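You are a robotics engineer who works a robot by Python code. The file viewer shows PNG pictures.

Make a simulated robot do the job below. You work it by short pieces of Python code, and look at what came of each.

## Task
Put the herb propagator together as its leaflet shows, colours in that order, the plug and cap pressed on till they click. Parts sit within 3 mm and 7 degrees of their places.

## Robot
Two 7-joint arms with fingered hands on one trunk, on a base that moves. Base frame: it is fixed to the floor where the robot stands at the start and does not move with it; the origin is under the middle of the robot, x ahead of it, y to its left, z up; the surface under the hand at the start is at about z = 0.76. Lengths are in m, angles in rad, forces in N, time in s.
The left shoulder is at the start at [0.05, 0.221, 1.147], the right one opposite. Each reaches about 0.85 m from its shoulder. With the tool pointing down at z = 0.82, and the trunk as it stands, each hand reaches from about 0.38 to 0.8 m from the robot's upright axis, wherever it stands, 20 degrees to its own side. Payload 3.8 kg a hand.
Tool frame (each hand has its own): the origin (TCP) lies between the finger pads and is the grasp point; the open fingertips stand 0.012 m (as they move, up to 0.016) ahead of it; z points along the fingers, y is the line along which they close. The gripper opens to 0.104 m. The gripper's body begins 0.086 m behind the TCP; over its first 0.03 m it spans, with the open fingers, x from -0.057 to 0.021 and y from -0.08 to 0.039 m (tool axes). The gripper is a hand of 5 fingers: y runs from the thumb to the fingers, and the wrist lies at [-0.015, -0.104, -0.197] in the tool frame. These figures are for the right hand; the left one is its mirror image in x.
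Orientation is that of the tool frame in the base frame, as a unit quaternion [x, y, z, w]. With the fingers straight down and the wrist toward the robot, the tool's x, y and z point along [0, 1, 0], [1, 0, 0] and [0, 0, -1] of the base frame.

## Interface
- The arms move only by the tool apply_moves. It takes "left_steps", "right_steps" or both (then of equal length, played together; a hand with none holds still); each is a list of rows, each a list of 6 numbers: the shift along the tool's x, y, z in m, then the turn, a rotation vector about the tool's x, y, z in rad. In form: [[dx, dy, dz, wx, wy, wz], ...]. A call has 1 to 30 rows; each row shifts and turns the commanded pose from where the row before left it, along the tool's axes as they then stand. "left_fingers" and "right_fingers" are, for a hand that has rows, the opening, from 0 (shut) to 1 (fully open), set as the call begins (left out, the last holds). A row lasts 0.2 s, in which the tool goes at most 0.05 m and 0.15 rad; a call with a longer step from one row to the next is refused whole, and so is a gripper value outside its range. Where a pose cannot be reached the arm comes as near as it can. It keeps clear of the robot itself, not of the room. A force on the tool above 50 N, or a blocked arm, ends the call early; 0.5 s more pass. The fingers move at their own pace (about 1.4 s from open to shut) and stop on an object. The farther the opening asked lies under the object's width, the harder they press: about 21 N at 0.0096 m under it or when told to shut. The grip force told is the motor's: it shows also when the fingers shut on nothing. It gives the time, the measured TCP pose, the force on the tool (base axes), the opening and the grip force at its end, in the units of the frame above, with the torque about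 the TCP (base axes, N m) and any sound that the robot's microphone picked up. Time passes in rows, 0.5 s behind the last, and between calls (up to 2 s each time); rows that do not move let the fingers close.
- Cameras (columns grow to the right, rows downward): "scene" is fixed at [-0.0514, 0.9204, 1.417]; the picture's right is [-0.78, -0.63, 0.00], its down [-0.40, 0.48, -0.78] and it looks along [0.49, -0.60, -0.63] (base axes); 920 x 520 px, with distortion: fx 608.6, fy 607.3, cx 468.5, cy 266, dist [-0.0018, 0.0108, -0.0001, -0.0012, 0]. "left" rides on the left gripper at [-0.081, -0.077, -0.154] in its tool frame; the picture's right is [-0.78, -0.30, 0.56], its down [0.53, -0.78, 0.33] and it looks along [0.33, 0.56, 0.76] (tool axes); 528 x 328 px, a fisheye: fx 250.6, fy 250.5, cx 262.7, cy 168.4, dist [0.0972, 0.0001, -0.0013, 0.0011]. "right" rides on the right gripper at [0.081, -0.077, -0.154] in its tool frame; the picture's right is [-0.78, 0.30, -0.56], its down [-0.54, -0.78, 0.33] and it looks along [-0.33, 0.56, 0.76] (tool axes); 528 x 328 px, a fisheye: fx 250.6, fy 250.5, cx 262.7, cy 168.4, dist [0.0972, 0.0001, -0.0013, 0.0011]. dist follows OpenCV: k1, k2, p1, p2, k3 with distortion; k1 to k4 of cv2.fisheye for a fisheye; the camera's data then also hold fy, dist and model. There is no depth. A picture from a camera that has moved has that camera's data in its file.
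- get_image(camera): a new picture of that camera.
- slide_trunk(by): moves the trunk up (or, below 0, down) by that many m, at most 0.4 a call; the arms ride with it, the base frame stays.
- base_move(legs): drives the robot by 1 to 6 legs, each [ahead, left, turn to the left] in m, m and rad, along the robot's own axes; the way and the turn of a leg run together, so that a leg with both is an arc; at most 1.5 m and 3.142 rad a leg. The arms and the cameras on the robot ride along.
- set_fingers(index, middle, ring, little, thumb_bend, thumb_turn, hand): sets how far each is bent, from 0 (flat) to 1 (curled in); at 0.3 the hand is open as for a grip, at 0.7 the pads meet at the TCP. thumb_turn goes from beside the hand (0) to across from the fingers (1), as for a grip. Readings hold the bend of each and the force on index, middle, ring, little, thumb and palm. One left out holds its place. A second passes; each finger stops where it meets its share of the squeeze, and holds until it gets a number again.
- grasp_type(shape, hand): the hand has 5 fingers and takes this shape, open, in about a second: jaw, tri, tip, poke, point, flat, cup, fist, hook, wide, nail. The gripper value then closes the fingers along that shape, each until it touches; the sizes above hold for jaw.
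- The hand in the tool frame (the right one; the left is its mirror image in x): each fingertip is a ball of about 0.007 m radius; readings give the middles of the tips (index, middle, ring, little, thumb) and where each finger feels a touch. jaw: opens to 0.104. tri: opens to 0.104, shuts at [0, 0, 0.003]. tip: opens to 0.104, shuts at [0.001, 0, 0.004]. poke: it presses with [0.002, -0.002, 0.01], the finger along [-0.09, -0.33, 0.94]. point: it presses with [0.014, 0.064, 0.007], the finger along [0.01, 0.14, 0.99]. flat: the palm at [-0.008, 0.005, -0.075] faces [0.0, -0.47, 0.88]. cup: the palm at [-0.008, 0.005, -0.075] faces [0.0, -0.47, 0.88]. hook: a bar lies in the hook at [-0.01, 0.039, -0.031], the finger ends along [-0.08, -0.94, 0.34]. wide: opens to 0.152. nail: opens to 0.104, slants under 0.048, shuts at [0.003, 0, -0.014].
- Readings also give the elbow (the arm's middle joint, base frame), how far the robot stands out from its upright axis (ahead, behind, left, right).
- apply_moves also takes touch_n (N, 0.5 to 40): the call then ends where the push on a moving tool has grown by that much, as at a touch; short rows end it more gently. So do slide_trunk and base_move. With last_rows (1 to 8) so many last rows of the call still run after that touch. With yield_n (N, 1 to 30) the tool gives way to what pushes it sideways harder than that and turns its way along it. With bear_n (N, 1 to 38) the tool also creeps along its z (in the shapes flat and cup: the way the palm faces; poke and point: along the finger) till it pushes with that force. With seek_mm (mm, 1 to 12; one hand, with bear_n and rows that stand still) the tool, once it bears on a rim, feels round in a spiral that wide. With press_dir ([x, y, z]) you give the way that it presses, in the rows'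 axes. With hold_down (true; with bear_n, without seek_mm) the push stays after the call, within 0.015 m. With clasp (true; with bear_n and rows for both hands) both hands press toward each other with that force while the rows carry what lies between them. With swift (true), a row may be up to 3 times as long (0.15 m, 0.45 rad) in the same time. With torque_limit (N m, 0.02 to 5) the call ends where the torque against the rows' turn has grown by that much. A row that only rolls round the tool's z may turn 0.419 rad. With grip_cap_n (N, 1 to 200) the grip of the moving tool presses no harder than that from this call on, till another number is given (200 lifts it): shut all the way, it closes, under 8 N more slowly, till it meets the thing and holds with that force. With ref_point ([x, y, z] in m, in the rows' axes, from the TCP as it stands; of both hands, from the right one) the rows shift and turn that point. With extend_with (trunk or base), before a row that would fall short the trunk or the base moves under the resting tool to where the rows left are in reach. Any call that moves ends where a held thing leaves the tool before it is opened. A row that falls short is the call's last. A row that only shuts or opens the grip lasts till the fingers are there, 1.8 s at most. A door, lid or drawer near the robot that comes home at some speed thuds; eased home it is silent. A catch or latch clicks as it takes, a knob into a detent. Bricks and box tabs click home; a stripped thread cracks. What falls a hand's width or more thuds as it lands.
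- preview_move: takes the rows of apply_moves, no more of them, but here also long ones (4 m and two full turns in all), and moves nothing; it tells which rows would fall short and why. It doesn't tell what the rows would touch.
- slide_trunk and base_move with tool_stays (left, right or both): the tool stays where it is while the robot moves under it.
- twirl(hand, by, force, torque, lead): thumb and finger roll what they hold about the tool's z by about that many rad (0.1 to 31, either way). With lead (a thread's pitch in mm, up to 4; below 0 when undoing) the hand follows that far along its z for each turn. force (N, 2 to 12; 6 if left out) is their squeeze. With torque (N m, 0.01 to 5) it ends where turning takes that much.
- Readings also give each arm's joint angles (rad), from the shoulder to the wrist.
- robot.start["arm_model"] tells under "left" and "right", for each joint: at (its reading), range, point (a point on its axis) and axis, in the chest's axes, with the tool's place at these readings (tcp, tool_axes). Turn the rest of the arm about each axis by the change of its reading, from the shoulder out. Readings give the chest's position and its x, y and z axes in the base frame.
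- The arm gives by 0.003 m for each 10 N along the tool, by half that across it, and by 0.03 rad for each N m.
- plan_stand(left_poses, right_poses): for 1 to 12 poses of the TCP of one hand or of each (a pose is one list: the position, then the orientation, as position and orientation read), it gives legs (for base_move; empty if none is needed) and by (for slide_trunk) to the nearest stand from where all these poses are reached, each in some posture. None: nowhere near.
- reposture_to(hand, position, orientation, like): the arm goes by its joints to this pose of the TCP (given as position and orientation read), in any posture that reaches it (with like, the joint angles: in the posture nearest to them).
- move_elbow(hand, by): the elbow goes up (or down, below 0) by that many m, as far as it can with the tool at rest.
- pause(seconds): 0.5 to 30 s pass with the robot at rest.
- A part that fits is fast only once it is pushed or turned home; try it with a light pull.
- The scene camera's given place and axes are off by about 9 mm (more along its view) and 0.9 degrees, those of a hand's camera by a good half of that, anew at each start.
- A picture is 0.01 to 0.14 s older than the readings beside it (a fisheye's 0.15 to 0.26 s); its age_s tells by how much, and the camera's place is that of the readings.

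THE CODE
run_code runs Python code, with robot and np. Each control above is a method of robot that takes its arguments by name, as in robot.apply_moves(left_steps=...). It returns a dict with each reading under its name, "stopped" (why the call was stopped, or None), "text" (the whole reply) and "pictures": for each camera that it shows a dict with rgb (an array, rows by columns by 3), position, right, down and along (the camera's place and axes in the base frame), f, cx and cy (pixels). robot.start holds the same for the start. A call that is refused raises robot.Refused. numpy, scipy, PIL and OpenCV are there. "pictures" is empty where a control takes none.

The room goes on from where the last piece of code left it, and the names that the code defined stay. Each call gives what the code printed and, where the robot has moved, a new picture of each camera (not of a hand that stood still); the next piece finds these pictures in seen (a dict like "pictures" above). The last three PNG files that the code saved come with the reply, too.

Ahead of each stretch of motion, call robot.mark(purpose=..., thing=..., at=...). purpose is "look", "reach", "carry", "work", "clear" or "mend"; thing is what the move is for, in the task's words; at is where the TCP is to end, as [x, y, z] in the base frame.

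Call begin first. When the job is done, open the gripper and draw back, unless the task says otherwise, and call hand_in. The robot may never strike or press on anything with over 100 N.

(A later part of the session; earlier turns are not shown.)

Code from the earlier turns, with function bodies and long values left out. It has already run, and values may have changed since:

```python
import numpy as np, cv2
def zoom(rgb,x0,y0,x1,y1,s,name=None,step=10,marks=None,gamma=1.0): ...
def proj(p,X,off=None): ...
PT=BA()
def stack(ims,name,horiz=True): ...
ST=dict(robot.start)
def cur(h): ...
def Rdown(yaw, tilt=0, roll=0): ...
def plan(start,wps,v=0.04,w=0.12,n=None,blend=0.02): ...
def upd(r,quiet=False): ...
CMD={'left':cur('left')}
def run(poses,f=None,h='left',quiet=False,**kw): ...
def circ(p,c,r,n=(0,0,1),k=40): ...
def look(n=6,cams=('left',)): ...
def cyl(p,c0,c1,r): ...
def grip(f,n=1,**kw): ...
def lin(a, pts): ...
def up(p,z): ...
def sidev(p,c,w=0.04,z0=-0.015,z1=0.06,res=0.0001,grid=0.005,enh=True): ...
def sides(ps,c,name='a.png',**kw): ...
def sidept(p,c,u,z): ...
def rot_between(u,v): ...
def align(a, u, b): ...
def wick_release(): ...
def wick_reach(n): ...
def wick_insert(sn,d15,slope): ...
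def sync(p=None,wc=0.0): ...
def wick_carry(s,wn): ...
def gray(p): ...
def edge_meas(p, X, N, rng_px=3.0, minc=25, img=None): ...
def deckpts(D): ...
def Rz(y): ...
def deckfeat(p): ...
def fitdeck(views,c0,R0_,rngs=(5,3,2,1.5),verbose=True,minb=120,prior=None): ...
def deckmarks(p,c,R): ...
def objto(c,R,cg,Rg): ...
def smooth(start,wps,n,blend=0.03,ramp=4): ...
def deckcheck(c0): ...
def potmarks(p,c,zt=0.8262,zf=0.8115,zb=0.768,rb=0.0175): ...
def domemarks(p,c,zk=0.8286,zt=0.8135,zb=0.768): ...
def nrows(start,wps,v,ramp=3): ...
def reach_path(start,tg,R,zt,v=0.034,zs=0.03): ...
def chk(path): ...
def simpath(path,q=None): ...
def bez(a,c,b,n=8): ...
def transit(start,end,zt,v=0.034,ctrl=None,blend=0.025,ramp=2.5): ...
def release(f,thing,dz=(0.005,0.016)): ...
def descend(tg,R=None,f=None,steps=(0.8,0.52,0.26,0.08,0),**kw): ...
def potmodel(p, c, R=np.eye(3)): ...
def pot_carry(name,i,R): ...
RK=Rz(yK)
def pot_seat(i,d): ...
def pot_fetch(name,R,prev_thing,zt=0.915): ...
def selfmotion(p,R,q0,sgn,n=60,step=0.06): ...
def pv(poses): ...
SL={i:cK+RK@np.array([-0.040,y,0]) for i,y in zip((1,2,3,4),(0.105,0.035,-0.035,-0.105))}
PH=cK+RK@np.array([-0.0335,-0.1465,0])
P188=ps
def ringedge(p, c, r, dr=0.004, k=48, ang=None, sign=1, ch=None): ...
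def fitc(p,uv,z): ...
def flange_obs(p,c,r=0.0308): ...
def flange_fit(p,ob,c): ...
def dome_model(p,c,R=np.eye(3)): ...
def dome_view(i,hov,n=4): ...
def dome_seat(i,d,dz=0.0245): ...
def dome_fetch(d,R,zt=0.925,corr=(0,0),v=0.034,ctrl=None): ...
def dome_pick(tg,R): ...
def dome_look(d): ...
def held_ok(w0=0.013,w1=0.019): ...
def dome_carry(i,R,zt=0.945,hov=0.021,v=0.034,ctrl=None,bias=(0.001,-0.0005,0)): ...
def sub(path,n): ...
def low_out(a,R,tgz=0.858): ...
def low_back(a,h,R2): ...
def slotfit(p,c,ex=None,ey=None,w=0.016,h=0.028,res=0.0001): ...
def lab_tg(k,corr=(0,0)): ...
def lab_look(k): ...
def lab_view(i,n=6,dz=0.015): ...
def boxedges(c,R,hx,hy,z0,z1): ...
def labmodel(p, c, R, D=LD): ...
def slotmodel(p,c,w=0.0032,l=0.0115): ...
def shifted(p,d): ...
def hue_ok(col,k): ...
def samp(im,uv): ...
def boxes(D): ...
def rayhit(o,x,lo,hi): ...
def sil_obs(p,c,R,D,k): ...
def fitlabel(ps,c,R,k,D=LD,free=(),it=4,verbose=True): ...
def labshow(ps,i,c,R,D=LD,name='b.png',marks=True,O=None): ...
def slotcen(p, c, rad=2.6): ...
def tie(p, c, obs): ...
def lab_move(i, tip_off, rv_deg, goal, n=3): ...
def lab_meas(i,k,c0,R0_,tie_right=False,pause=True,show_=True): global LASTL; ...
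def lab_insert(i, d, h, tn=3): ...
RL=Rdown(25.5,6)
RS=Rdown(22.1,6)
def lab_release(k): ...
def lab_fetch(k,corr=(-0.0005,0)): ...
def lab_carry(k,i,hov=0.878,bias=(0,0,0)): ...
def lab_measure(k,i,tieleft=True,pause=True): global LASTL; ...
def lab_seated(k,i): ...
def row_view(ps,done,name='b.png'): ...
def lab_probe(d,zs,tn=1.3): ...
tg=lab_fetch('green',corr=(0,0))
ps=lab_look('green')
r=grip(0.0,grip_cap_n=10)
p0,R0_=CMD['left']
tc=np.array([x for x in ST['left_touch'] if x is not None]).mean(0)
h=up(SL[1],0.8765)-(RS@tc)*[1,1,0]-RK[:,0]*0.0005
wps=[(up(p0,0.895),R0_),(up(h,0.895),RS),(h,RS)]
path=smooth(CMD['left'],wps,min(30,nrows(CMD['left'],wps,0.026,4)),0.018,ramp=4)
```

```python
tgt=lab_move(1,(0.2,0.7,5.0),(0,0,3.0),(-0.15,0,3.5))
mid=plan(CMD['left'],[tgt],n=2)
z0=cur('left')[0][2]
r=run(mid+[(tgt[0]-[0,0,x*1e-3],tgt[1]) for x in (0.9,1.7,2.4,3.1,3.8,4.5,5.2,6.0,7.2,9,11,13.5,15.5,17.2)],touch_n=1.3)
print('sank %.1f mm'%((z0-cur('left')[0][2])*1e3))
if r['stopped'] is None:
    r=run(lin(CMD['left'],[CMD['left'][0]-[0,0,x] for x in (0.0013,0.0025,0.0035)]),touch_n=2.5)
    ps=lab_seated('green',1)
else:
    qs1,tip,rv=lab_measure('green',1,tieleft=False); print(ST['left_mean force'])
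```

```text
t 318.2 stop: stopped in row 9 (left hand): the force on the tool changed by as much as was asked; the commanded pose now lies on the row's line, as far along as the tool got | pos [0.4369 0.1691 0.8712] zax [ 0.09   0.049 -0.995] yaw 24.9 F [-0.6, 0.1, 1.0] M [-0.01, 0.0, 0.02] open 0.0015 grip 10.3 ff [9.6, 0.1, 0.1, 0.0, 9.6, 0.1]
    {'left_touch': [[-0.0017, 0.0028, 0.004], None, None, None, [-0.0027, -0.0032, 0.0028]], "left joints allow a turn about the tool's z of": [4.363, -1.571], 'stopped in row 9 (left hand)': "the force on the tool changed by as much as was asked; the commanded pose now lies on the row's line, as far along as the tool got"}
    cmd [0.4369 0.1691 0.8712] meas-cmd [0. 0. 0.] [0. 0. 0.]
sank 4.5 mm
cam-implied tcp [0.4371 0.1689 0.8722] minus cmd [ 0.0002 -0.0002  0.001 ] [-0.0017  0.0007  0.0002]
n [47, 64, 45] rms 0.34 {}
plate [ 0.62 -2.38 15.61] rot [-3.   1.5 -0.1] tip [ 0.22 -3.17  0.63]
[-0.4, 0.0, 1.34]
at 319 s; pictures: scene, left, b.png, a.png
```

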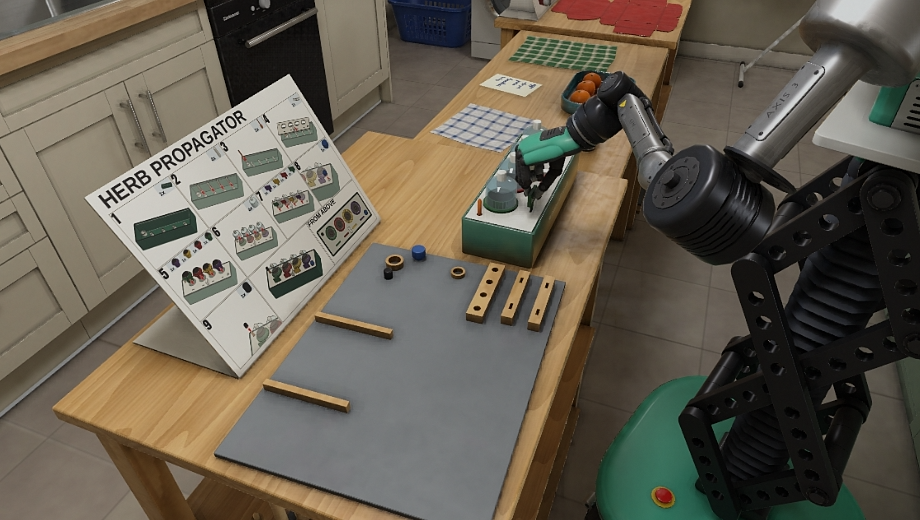

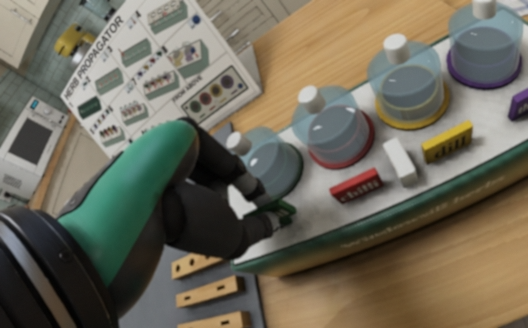

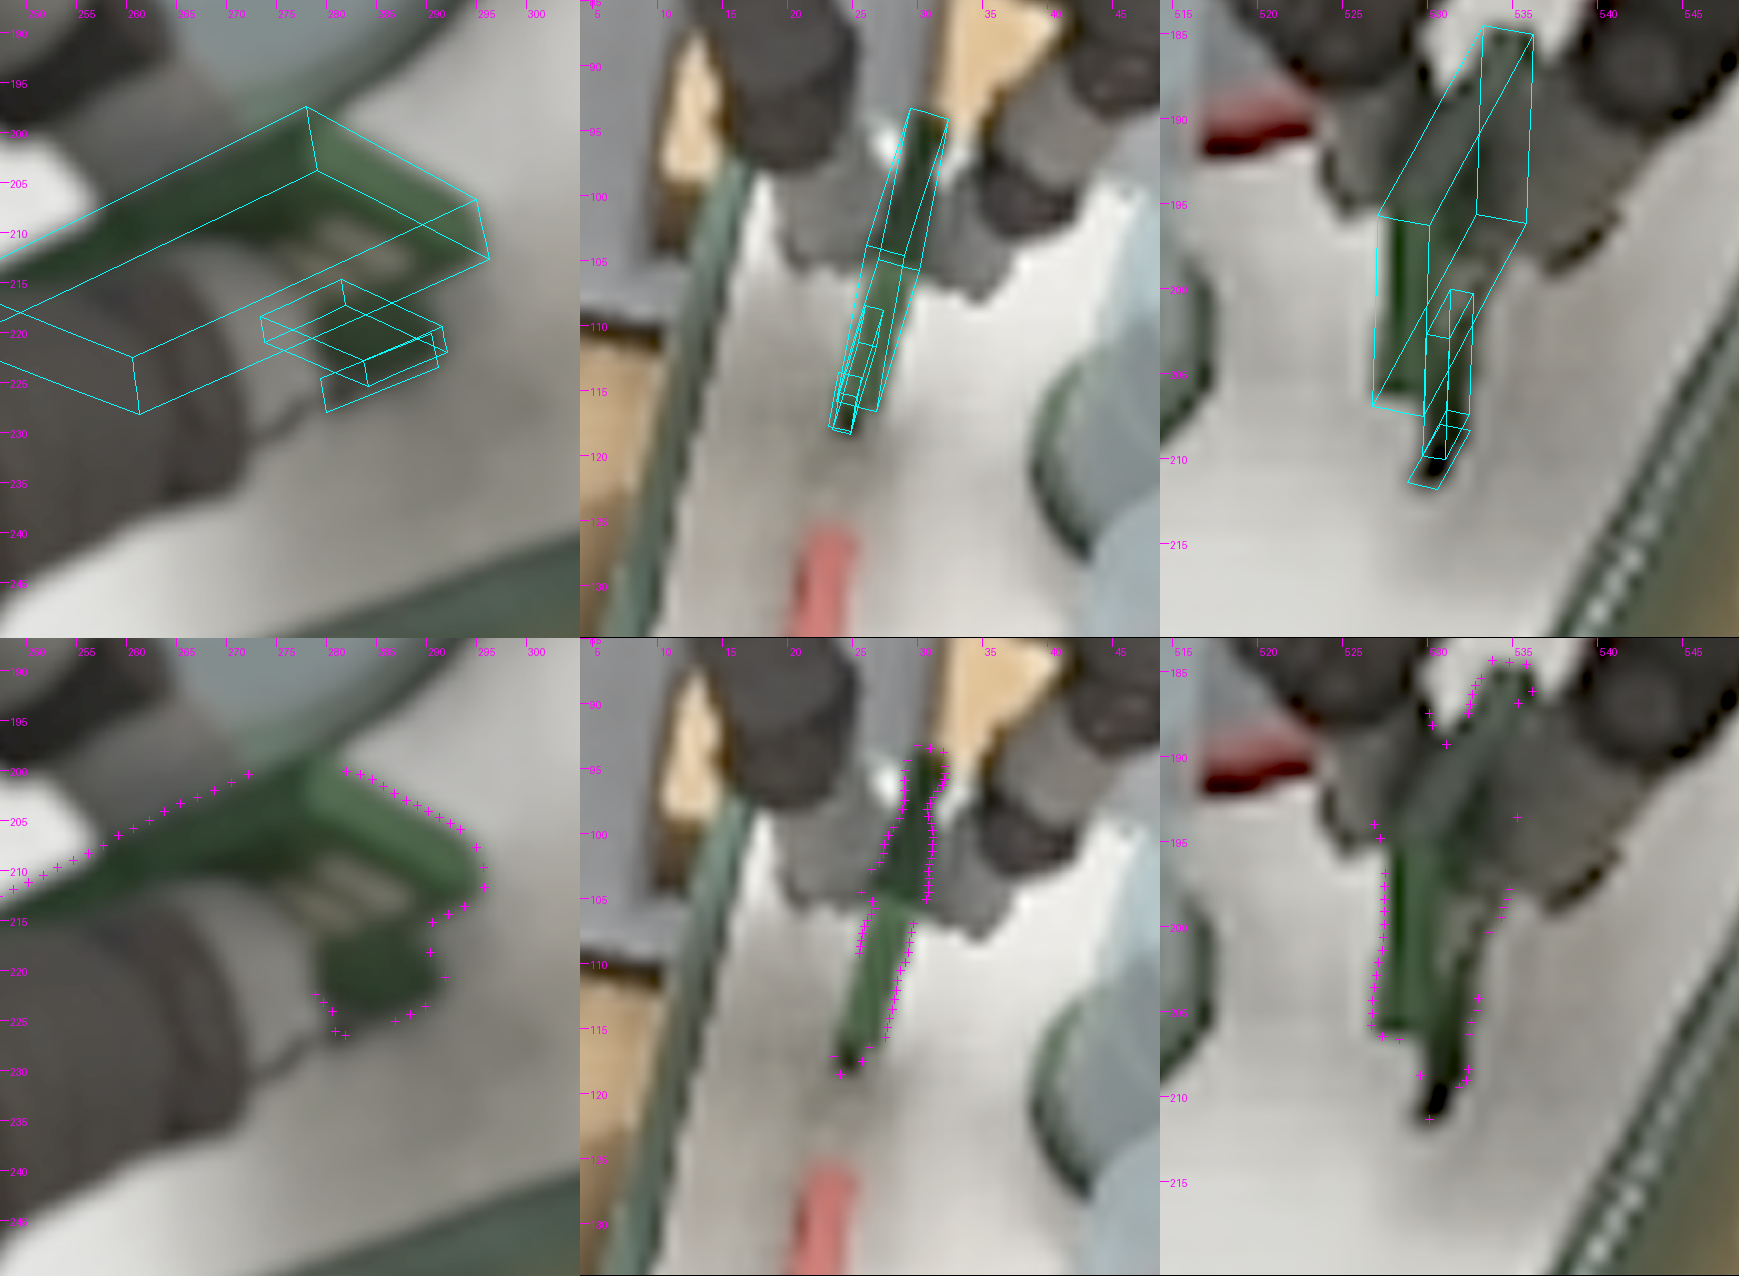

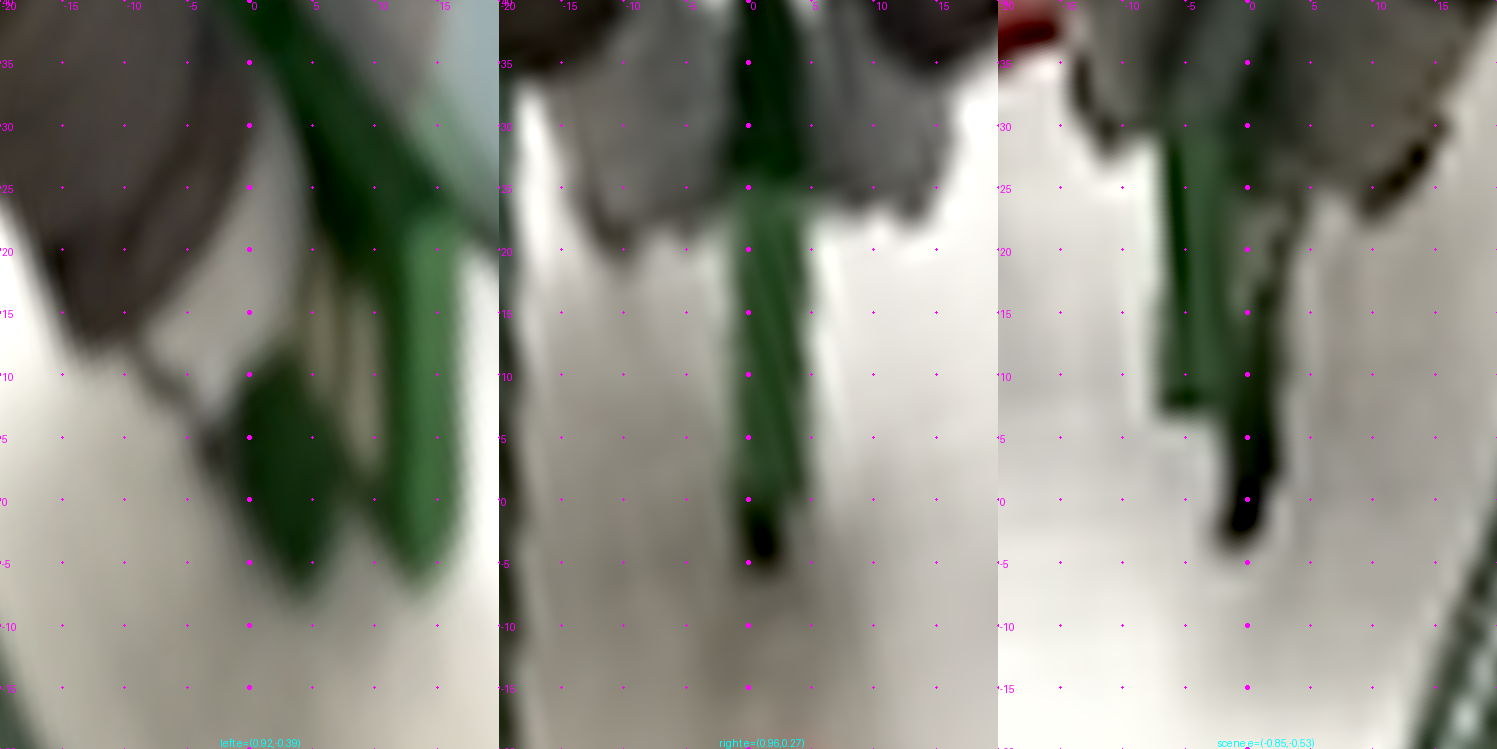

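```python
t,R=CMD['left']; d=RK@np.array([-0.7,2.1,0])*1e-3; z0=cur('left')[0][2]
r=run(lin(CMD['left'],[t+[0,0,0.0012],t+d*0.6+[0,0,0.0018],t+d+[0,0,0.0018]]+[t+d+[0,0,(1.8-x)*1e-3] for x in (0.6,1.2,1.8,2.4,3.0,3.7,4.6,6,8,10.5,13,14.8)]),touch_n=2.0)
print('sank %.1f mm'%((z0-cur('left')[0][2])*1e3))
if r['stopped'] is None:
    r=run(lin(CMD['left'],[CMD['left'][0]-[0,0,x] for x in (0.0013,0.0025,0.0035)]),touch_n=2.5)
    ps=lab_seated('green',1)
else:
    qs1,tip,rv=lab_measure('green',1,tieleft=False); print(ST['left_mean force'])
```

```text
t 322.1 stop: None | pos [0.4356 0.1721 0.8574] zax [ 0.09   0.049 -0.995] yaw 24.9 F [-0.2, -0.1, 0.3] M [-0.04, 0.02, -0.01] open 0.0019 grip 9.6 ff [10.2, 0.0, 0.1, 0.0, 9.9, 0.0]
    {'left_touch': [[-0.0022, 0.0018, 0.0037], None, None, None, [-0.0013, -0.0043, 0.0032]], "left joints allow a turn about the tool's z of": [4.363, -1.745]}
    cmd [0.4356 0.1709 0.8582] meas-cmd [ 0.      0.0012 -0.0008] [0. 0. 0.]
sank 13.8 mm
t 323.2 stop: None | pos [0.4346 0.1718 0.8553] zax [ 0.09   0.049 -0.995] yaw 24.9 F [1.1, -1.3, 2.9] M [-0.03, 0.0, -0.06] open 0.0025 grip 10.1 ff [10.5, 0.1, 0.0, 0.0, 10.3, 0.0]
    {'left_touch': [[-0.0011, 0.0022, 0.0042], None, None, None, [-0.0025, -0.0048, 0.0029]], "left joints allow a turn about the tool's z of": [4.363, -1.745]}
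    cmd [0.4356 0.1709 0.8547] meas-cmd [-0.001   0.0009  0.0006] [0. 0. 0.]
cam-implied tcp [0.436  0.1726 0.8553] minus cmd [0.0004 0.0018 0.0006] [-0.0011 -0.0009 -0.0007]
at 323 s; pictures: scene, left, b.png
```

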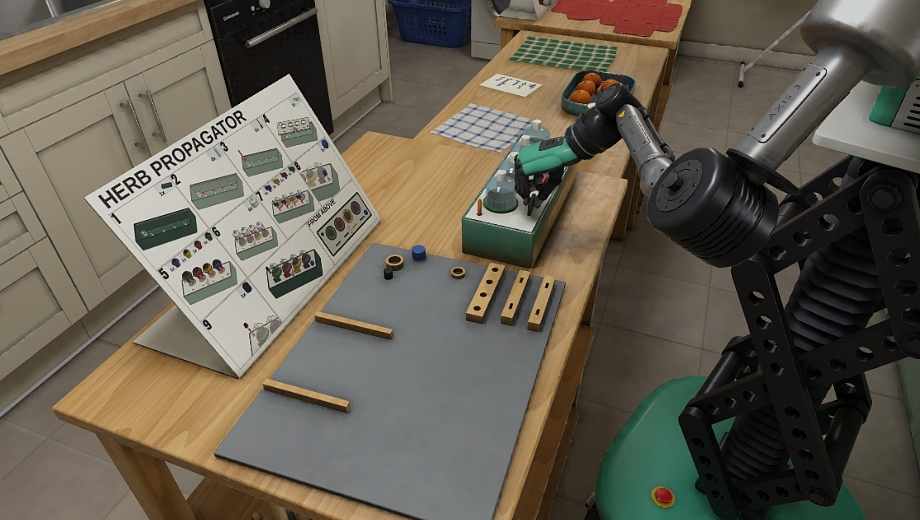

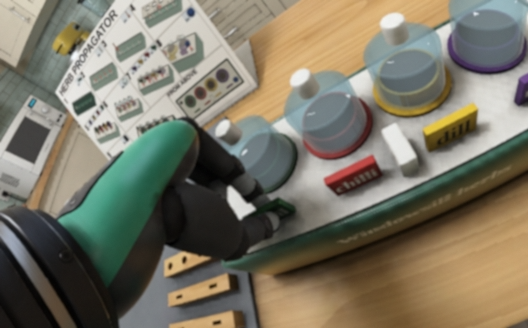

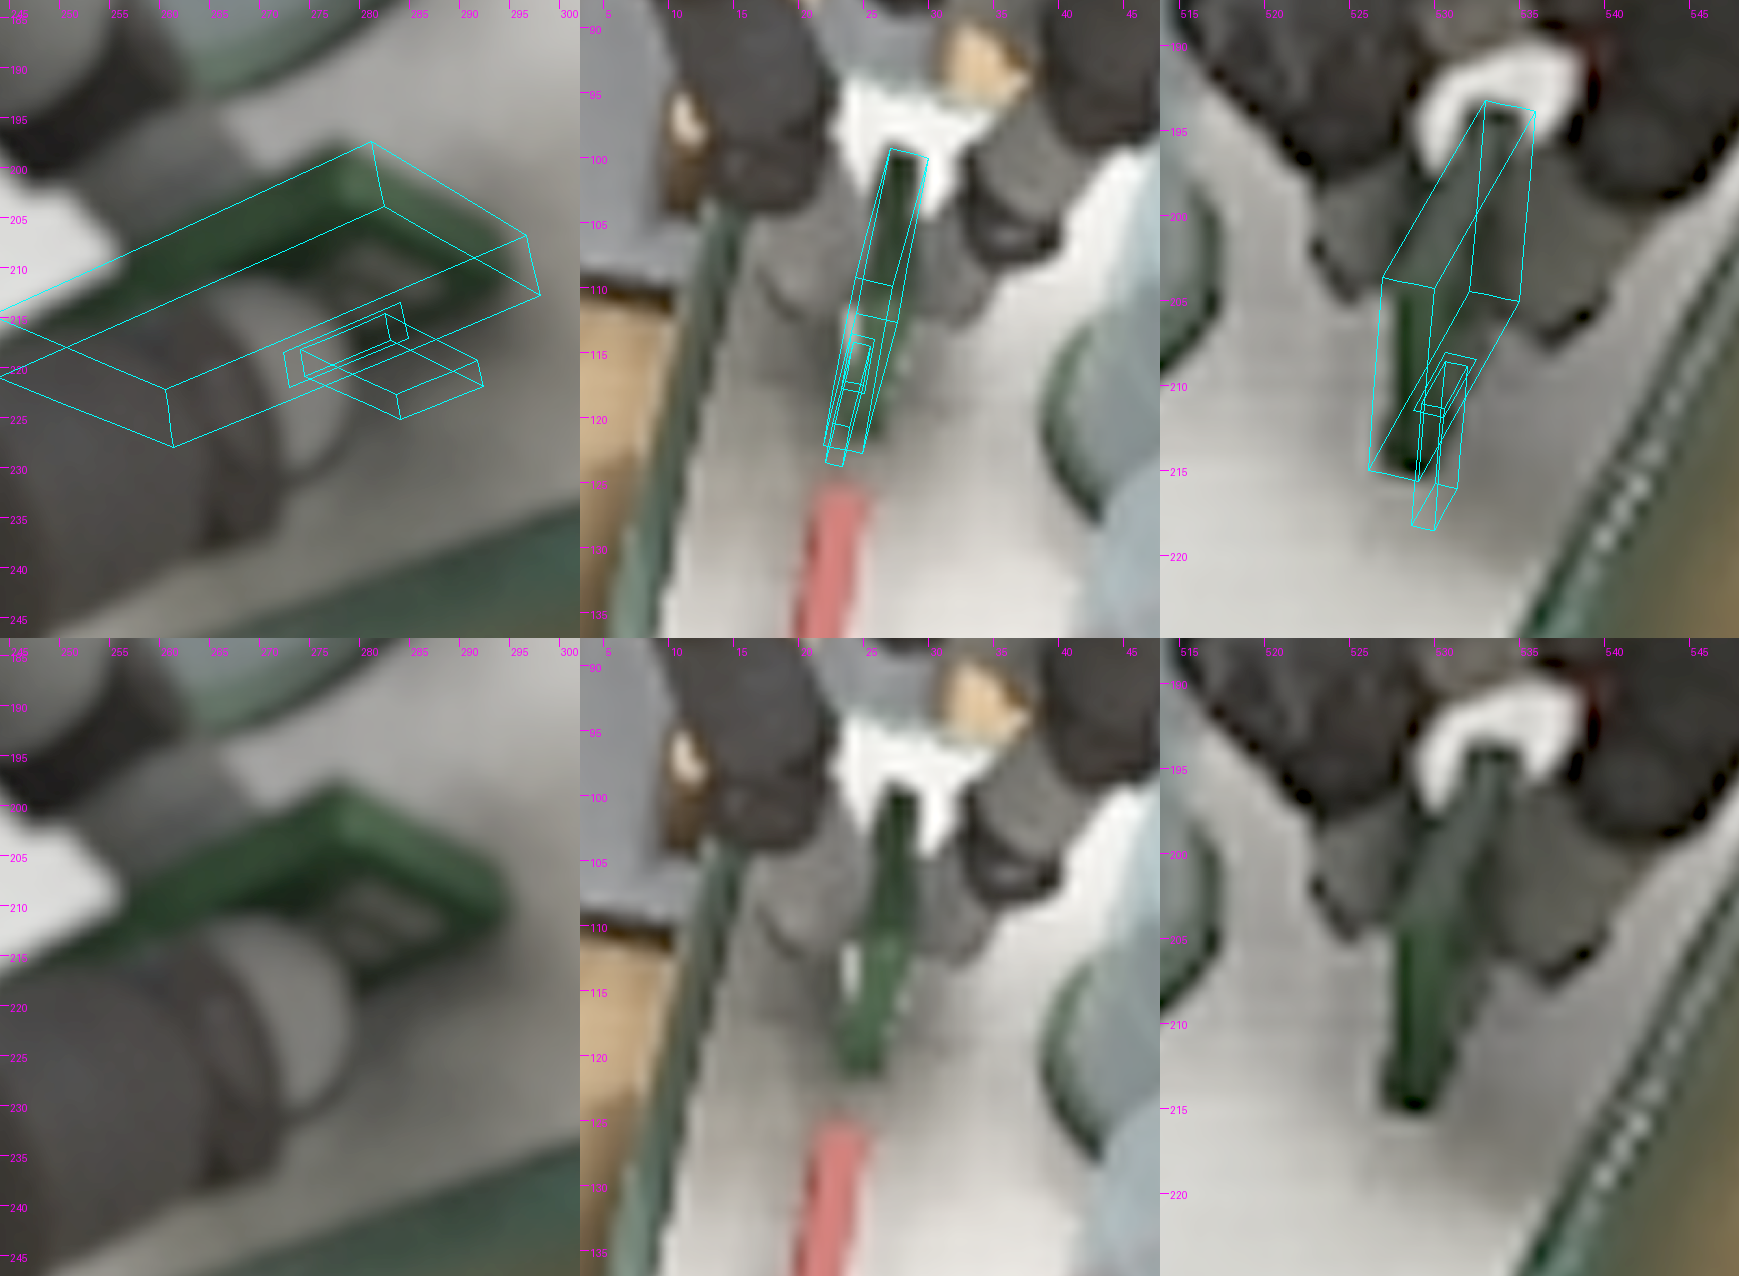

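```python
lab_release('green'); sync(wc=0.3)
RP=Rdown(14,1.5); a=CMD['left']; pg=PT['plug']
wps=[(up(a[0]+RK@[-0.004,0.008,0],0.912),a[1]),(up(a[0]+RK@[0.0,0.07,0],0.912),Rdown(21,4)),(up(pg+[-0.012,-0.003,0],0.885),RP),(up(pg,0.85),RP),(up(pg,0.818),RP)]
path=smooth(a,wps,nrows(a,wps,0.03,2.5),0.025,ramp=2.5); assert chk(path)
print(np.array([p for p,_ in path]).round(3))
robot.mark(purpose='reach',thing='plug',at=up(pg,0.789).tolist())
r=run(path,f=0.38); print(ST['left_joint angles']); sync(wc=0.3)
ps=look(6,('left','right','scene')); PPlug=ps
def plugmodel(p,c,R=np.eye(3),rh=0.0115,hh=0.012,rs=0.008,hs=0.010):
    n=R[:,2]; return cyl(p,c,c-n*hh,rh)+cyl(p,c-n*hh,c-n*(hh+hs),rs)
ims=[]
for p,s in zip(ps,(9,16,16)):
    u=proj(p,pg-[0,0,0.01]); hw=290/s
    ims.append(stack([zoom(p['rgb'],u[0]-hw,u[1]-hw,u[0]+hw,u[1]+hw,s,gamma=0.6,step=5,marks=m) for m in (plugmodel(p,pg),None)],'a.png',False))
stack(ims,'a.png')
_=row_view(ps,(1,2,3,4))
```

```text
t 324.9 stop: None | pos [0.4327 0.1719 0.8797] zax [ 0.093  0.05  -0.994] yaw 25.0 F [0.3, 0.3, -0.4] M [-0.03, -0.01, 0.0] open 0.0088 grip 0.2 ff [0.0, 0.0, 0.0, 0.0, 0.1, 0.1]
    {"left joints allow a turn about the tool's z of": [4.363, -1.571]}
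    cmd [0.4346 0.1706 0.8787] meas-cmd [-0.0019  0.0013  0.001 ] [ 0.0006 -0.0028  0.0016]
14 rows, max 0.028 every row is in reach
[[0.434 0.172 0.879]
 [0.433 0.173 0.884]
 [0.429 0.179 0.9  ]
 [0.423 0.196 0.911]
 [0.418 0.222 0.912]
 [0.424 0.244 0.91 ]
 [0.443 0.26  0.905]
 [0.465 0.276 0.901]
 [0.488 0.292 0.896]
 [0.51  0.307 0.891]
 [0.531 0.321 0.884]
 [0.545 0.329 0.867]
 [0.551 0.331 0.841]
 [0.552 0.331 0.822]
 [0.552 0.331 0.818]]
t 328.1 stop: None | pos [0.5523 0.3322 0.8171] zax [ 0.026  0.005 -1.   ] yaw 14.2 F [-0.2, 0.1, -0.2] M [0.0, 0.05, 0.02] open 0.037 grip 0.1 ff [0.1, 0.1, 0.0, 0.0, 0.1, 0.0]
    {"left joints allow a turn about the tool's z of": [0.524, -1.396]}
    cmd [0.5522 0.3314 0.818 ] meas-cmd [ 0.0001  0.0008 -0.0009] [-0.0017 -0.0011  0.0038]
[0.496, 0.712, -0.784, 1.253, 0.374, -0.757, 0.848]
cam-implied tcp [0.5525 0.3309 0.8175] minus cmd [ 0.0002 -0.0006 -0.    ] [-0.0014  0.0005  0.0005]
at 328 s; pictures: scene, left, a.png, b.png
```

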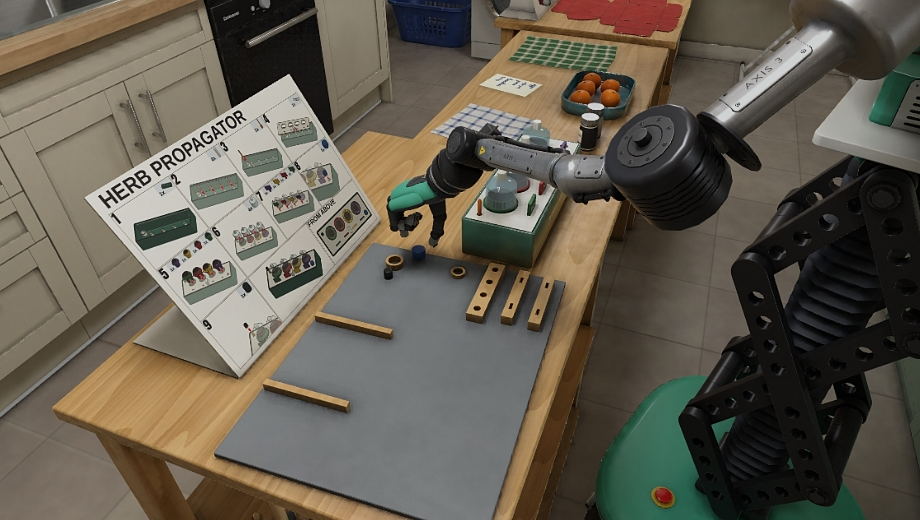

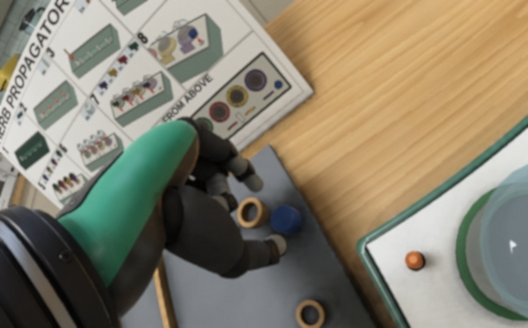

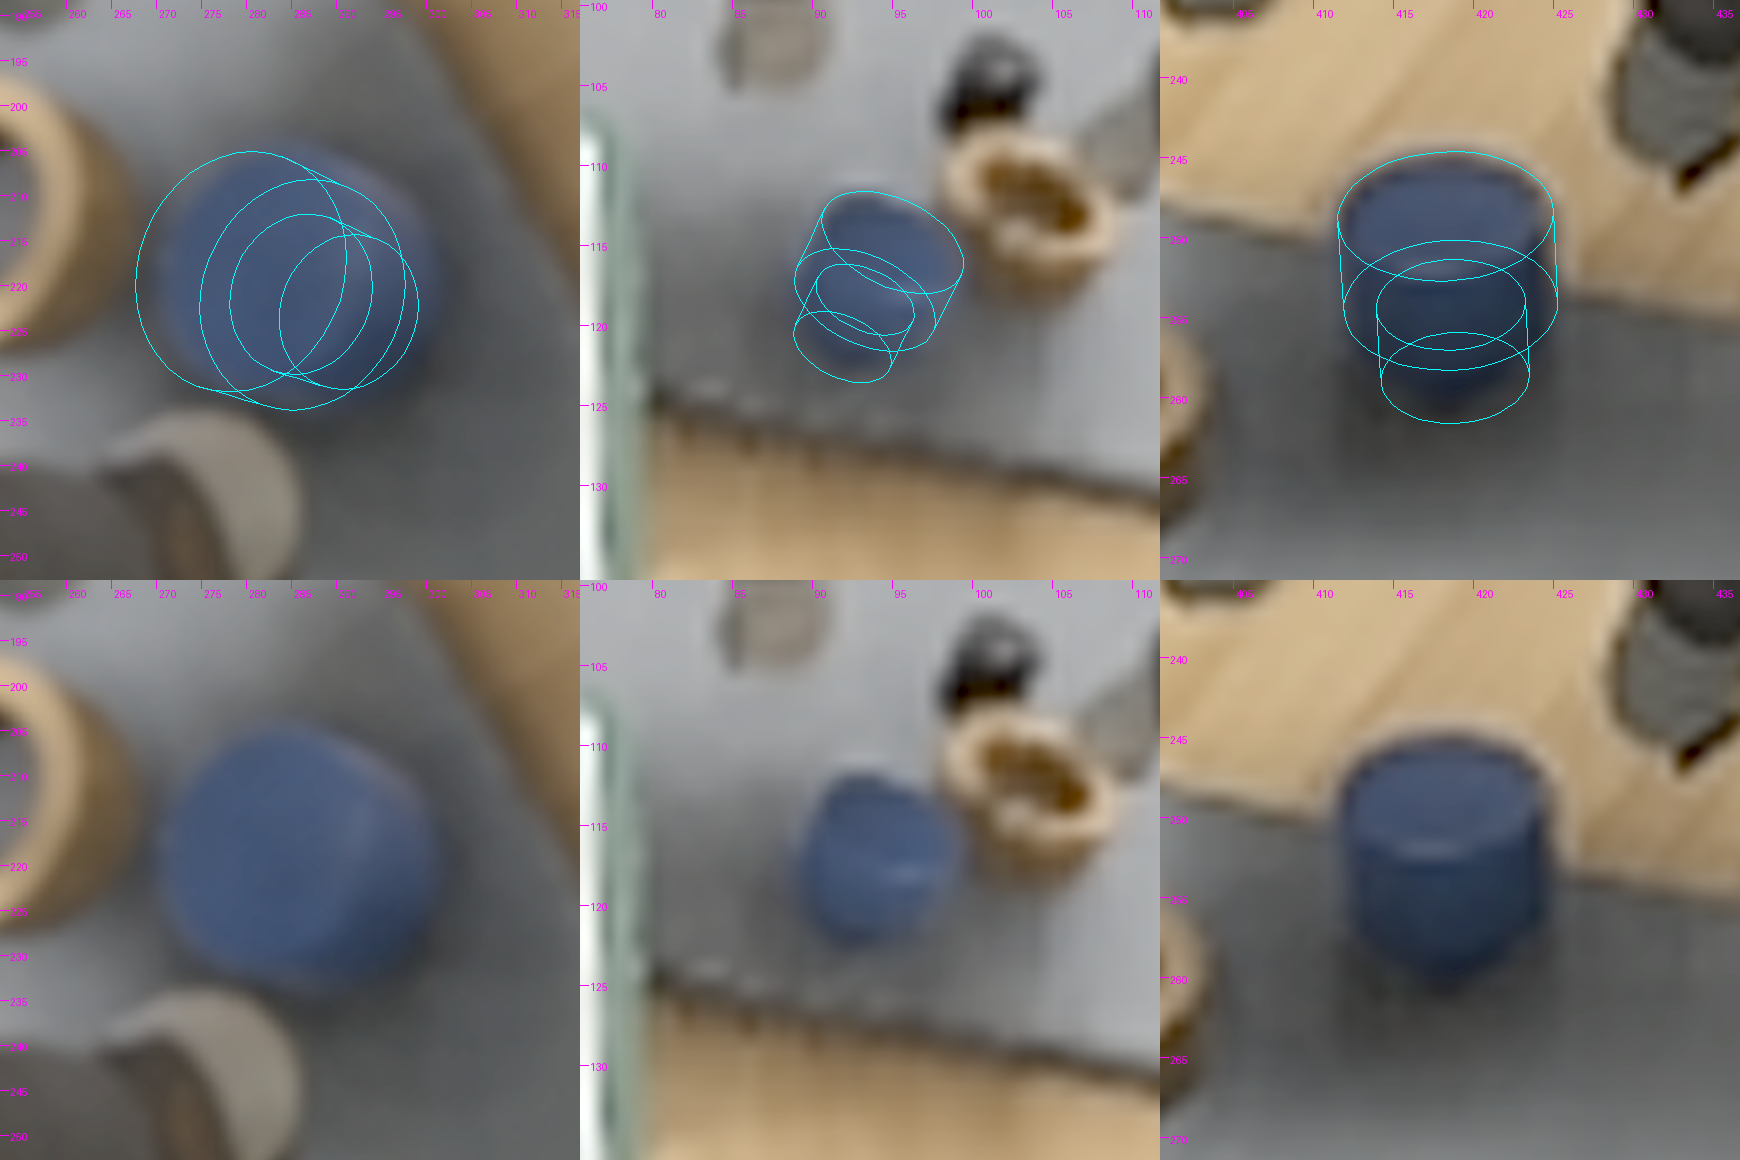

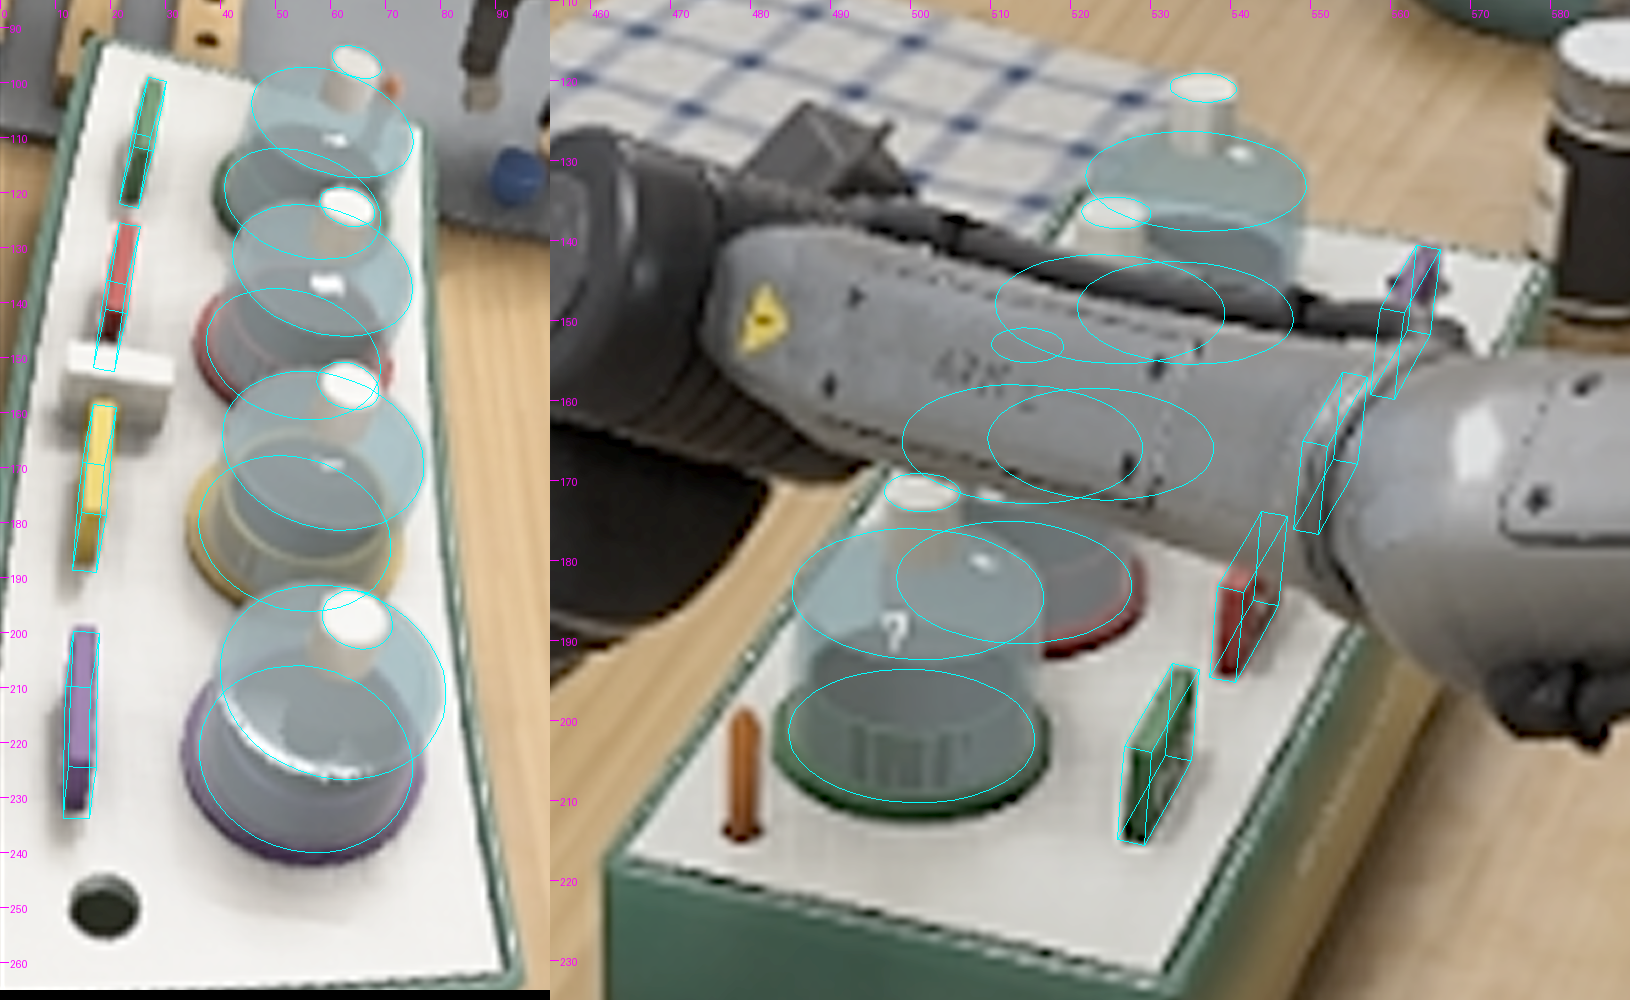

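```python
for nm,P in (('188',P188),('now',ps)):
    for p in P:
        u=proj(p,PH)
        if not(8<u[0]<p['rgb'].shape[1]-8 and 8<u[1]<p['rgb'].shape[0]-8): continue
        uv,w=ringedge(p,PH,0.008,dr=0.0035,ch=lambda im:im.mean(2)); a_,s_=fitc(p,uv[w>0.5*np.median(w)],PH[2])
        print(nm,p['cam'],((a_[:2]-PH[:2])*1e3).round(2),round(a_[2]*1e3,2),round(s_*1e3,2))
tg=np.array([0.5528,0.3318,0.7885])
r=descend(tg,RP); assert r['stopped'] is None
r=grip(0.0,grip_cap_n=15); print(ST['left_fingertips']); held_ok(0.019,0.026)
ps=look(4,('left','right','scene')); ims=[]
for p,s in zip(ps,(7,12,12)):
    u=proj(p,pg-[0,0,0.005]); hw=290/s
    ims.append(zoom(p['rgb'],u[0]-hw,u[1]-hw,u[0]+hw,u[1]+hw,s,gamma=0.55,step=5,marks=plugmodel(p,pg)[:1]))
_=stack(ims,'a.png')
```

```text
188 left [-1.2   0.86] 7.36 0.18
188 right [0.09 1.2 ] 8.04 0.35
188 scene [ 0.33 -0.7 ] 8.26 0.37
now right [-1.08  1.54] 8.1 0.55
now scene [ 0.29 -0.47] 8.33 0.64
t 329.6 stop: None | pos [0.5526 0.331  0.788 ] zax [ 0.028  0.003 -1.   ] yaw 14.1 F [-0.4, 0.4, -0.7] M [0.0, -0.02, -0.03] open 0.037 grip 0.0 ff [0.0, 0.1, 0.1, 0.0, 0.0, 0.1]
    {"left joints allow a turn about the tool's z of": [0.349, -1.222]}
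    cmd [0.5528 0.3318 0.7885] meas-cmd [-0.0002 -0.0008 -0.0005] [-0.0029 -0.0027  0.001 ]
t 331.1 stop: None | pos [0.5528 0.3311 0.7876] zax [ 0.028  0.004 -1.   ] yaw 14.2 F [-0.7, 0.4, -0.9] M [0.03, 0.0, 0.03] open 0.0175 grip 15.4 ff [14.9, 0.1, 0.0, 0.0, 14.9, 0.0]
    {'left_mean force': [-0.24, 0.11, 0.16], 'left_touch': [[-0.0007, 0.0103, 0.0039], None, None, None, [-0.0001, -0.0135, 0.003]], "left joints allow a turn about the tool's z of": [0.349, -1.222]}
    cmd [0.5528 0.3318 0.7885] meas-cmd [ 0.     -0.0007 -0.0009] [-0.0029 -0.0027  0.0038]
[[0.0004, 0.015, 0.005], [0.0081, -0.0043, -0.0524], [0.0238, -0.0082, -0.0612], [0.0344, -0.0078, -0.0661], [0.0001, -0.0182, 0.0032]]
cam-implied tcp [0.5542 0.3306 0.7885] minus cmd [ 0.0014 -0.0012  0.    ] [-0.0025 -0.0017  0.0026]
at 331 s; pictures: scene, left, a.png
```

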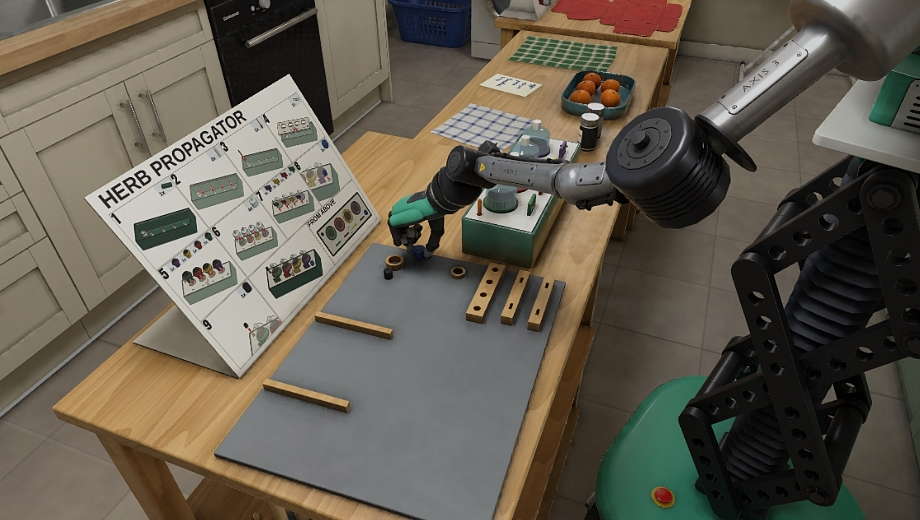

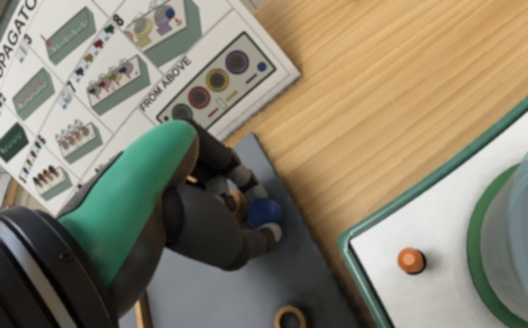

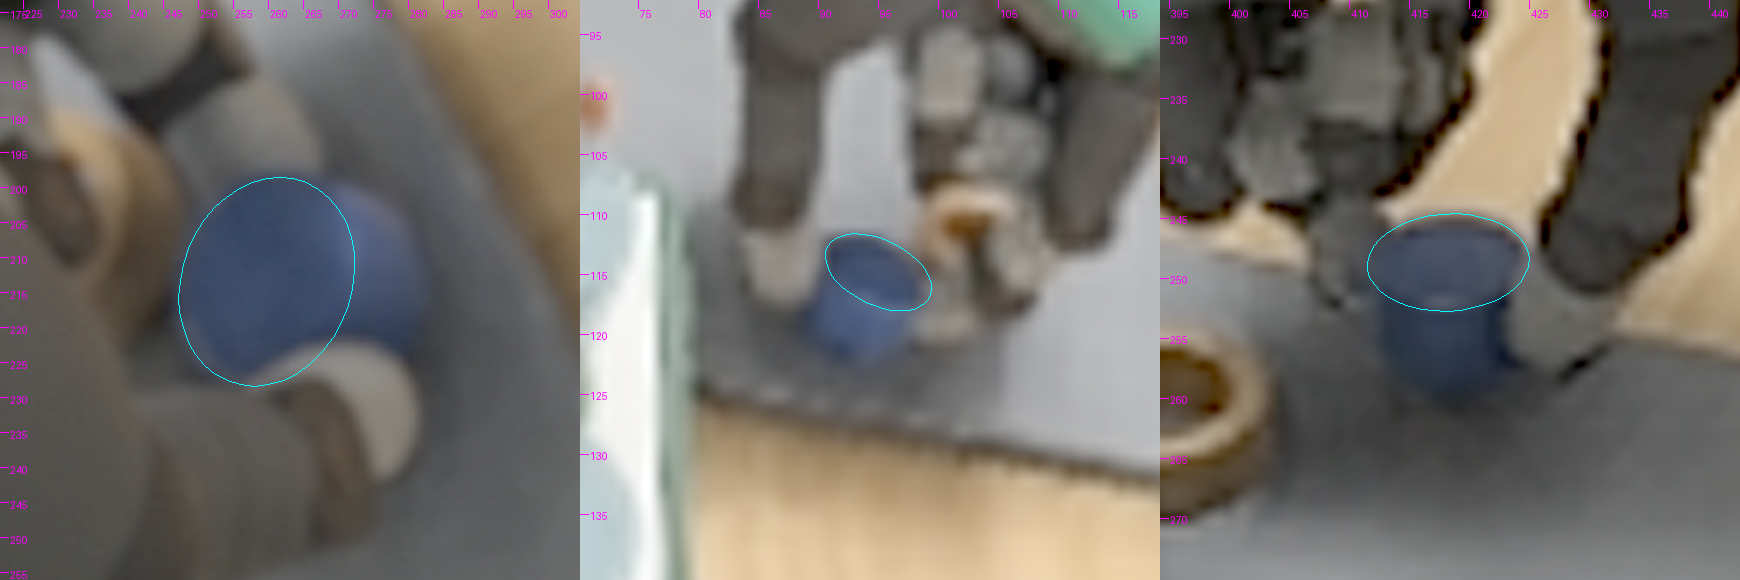

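```python
PH2=PH+[-0.0004,0.0006,0]
RH=Rdown(30,1.5); sync(wc=0.5); p0,R0_=CMD['left']
tc=np.array([x for x in ST['left_touch'] if x is not None]).mean(0)
h=up(PH2,0.8363+(p0[2]-0.768)+0.005)-(RH@tc)*[1,1,0]
wps=[(up(p0,0.937),R0_),(up(h,0.937),RH),(h,RH)]
path=smooth(CMD['left'],wps,min(30,nrows(CMD['left'],wps,0.033,4)),0.022,ramp=4); assert chk(path); simpath(path)
robot.mark(purpose='carry',thing='plug',at=(h-[0,0,0.013]).tolist())
run(path); print(ST['left_fingertips'],ST['left_joint angles'])
def plug_view(pause=True):
    if pause: upd(robot.pause(seconds=0.5),True)
    ps=look(8,('left','right','scene')); ims=[]
    for p,s in zip(ps,(5.5,6,9)):
        u=proj(p,PH2+[0.005,0.005,0.02]); hw=290/s
        ims.append(zoom(p['rgb'],u[0]-hw,u[1]-hw*1.1,u[0]+hw,u[1]+hw*1.1,s,gamma=0.55,step=10,marks=[circ(p,PH2,0.008)]))
    stack(ims,'b.png'); sides(ps,PH2,'a.png',w=0.044,z0=-0.022,z1=0.042,res=0.00008); return ps
ps=plug_view()
```

```text
23 rows, max 0.033 every row is in reach
max joint step [0.03 0.1  0.03 0.11 0.07 0.07 0.07] j4 max 1.66 end [ 0.74 -0.18 -1.08  0.9  -0.12 -1.4   1.55]
t 336.2 stop: None | pos [ 0.5197 -0.0654  0.861 ] zax [ 0.027  0.015 -1.   ] yaw 30.0 F [-0.1, 0.3, -0.7] M [-0.01, 0.0, -0.01] open 0.017 grip 15.2 ff [14.5, 0.0, 0.1, 0.0, 14.5, 0.0]
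    {'left_touch': [[-0.0001, 0.0108, 0.0044], None, None, None, [-0.0003, -0.0131, 0.0027]], "left joints allow a turn about the tool's z of": [1.396, -0.175]}
    cmd [ 0.5203 -0.0662  0.8616] meas-cmd [-0.0006  0.0008 -0.0006] [ 0.0014 -0.0042 -0.    ]
[[0.0004, 0.015, 0.005], [0.0084, -0.0032, -0.0595], [0.0248, -0.0042, -0.0661], [0.0375, -0.0061, -0.0709], [0.0, -0.017, 0.0024]] [0.93, -0.124, -1.449, 0.902, 0.244, -1.395, 1.737]
cam-implied tcp [ 0.52   -0.0665  0.8614] minus cmd [-0.0003 -0.0003 -0.0001] [ 0.0002 -0.0016 -0.001 ]
at 337 s; pictures: scene, left, b.png, a.png
```

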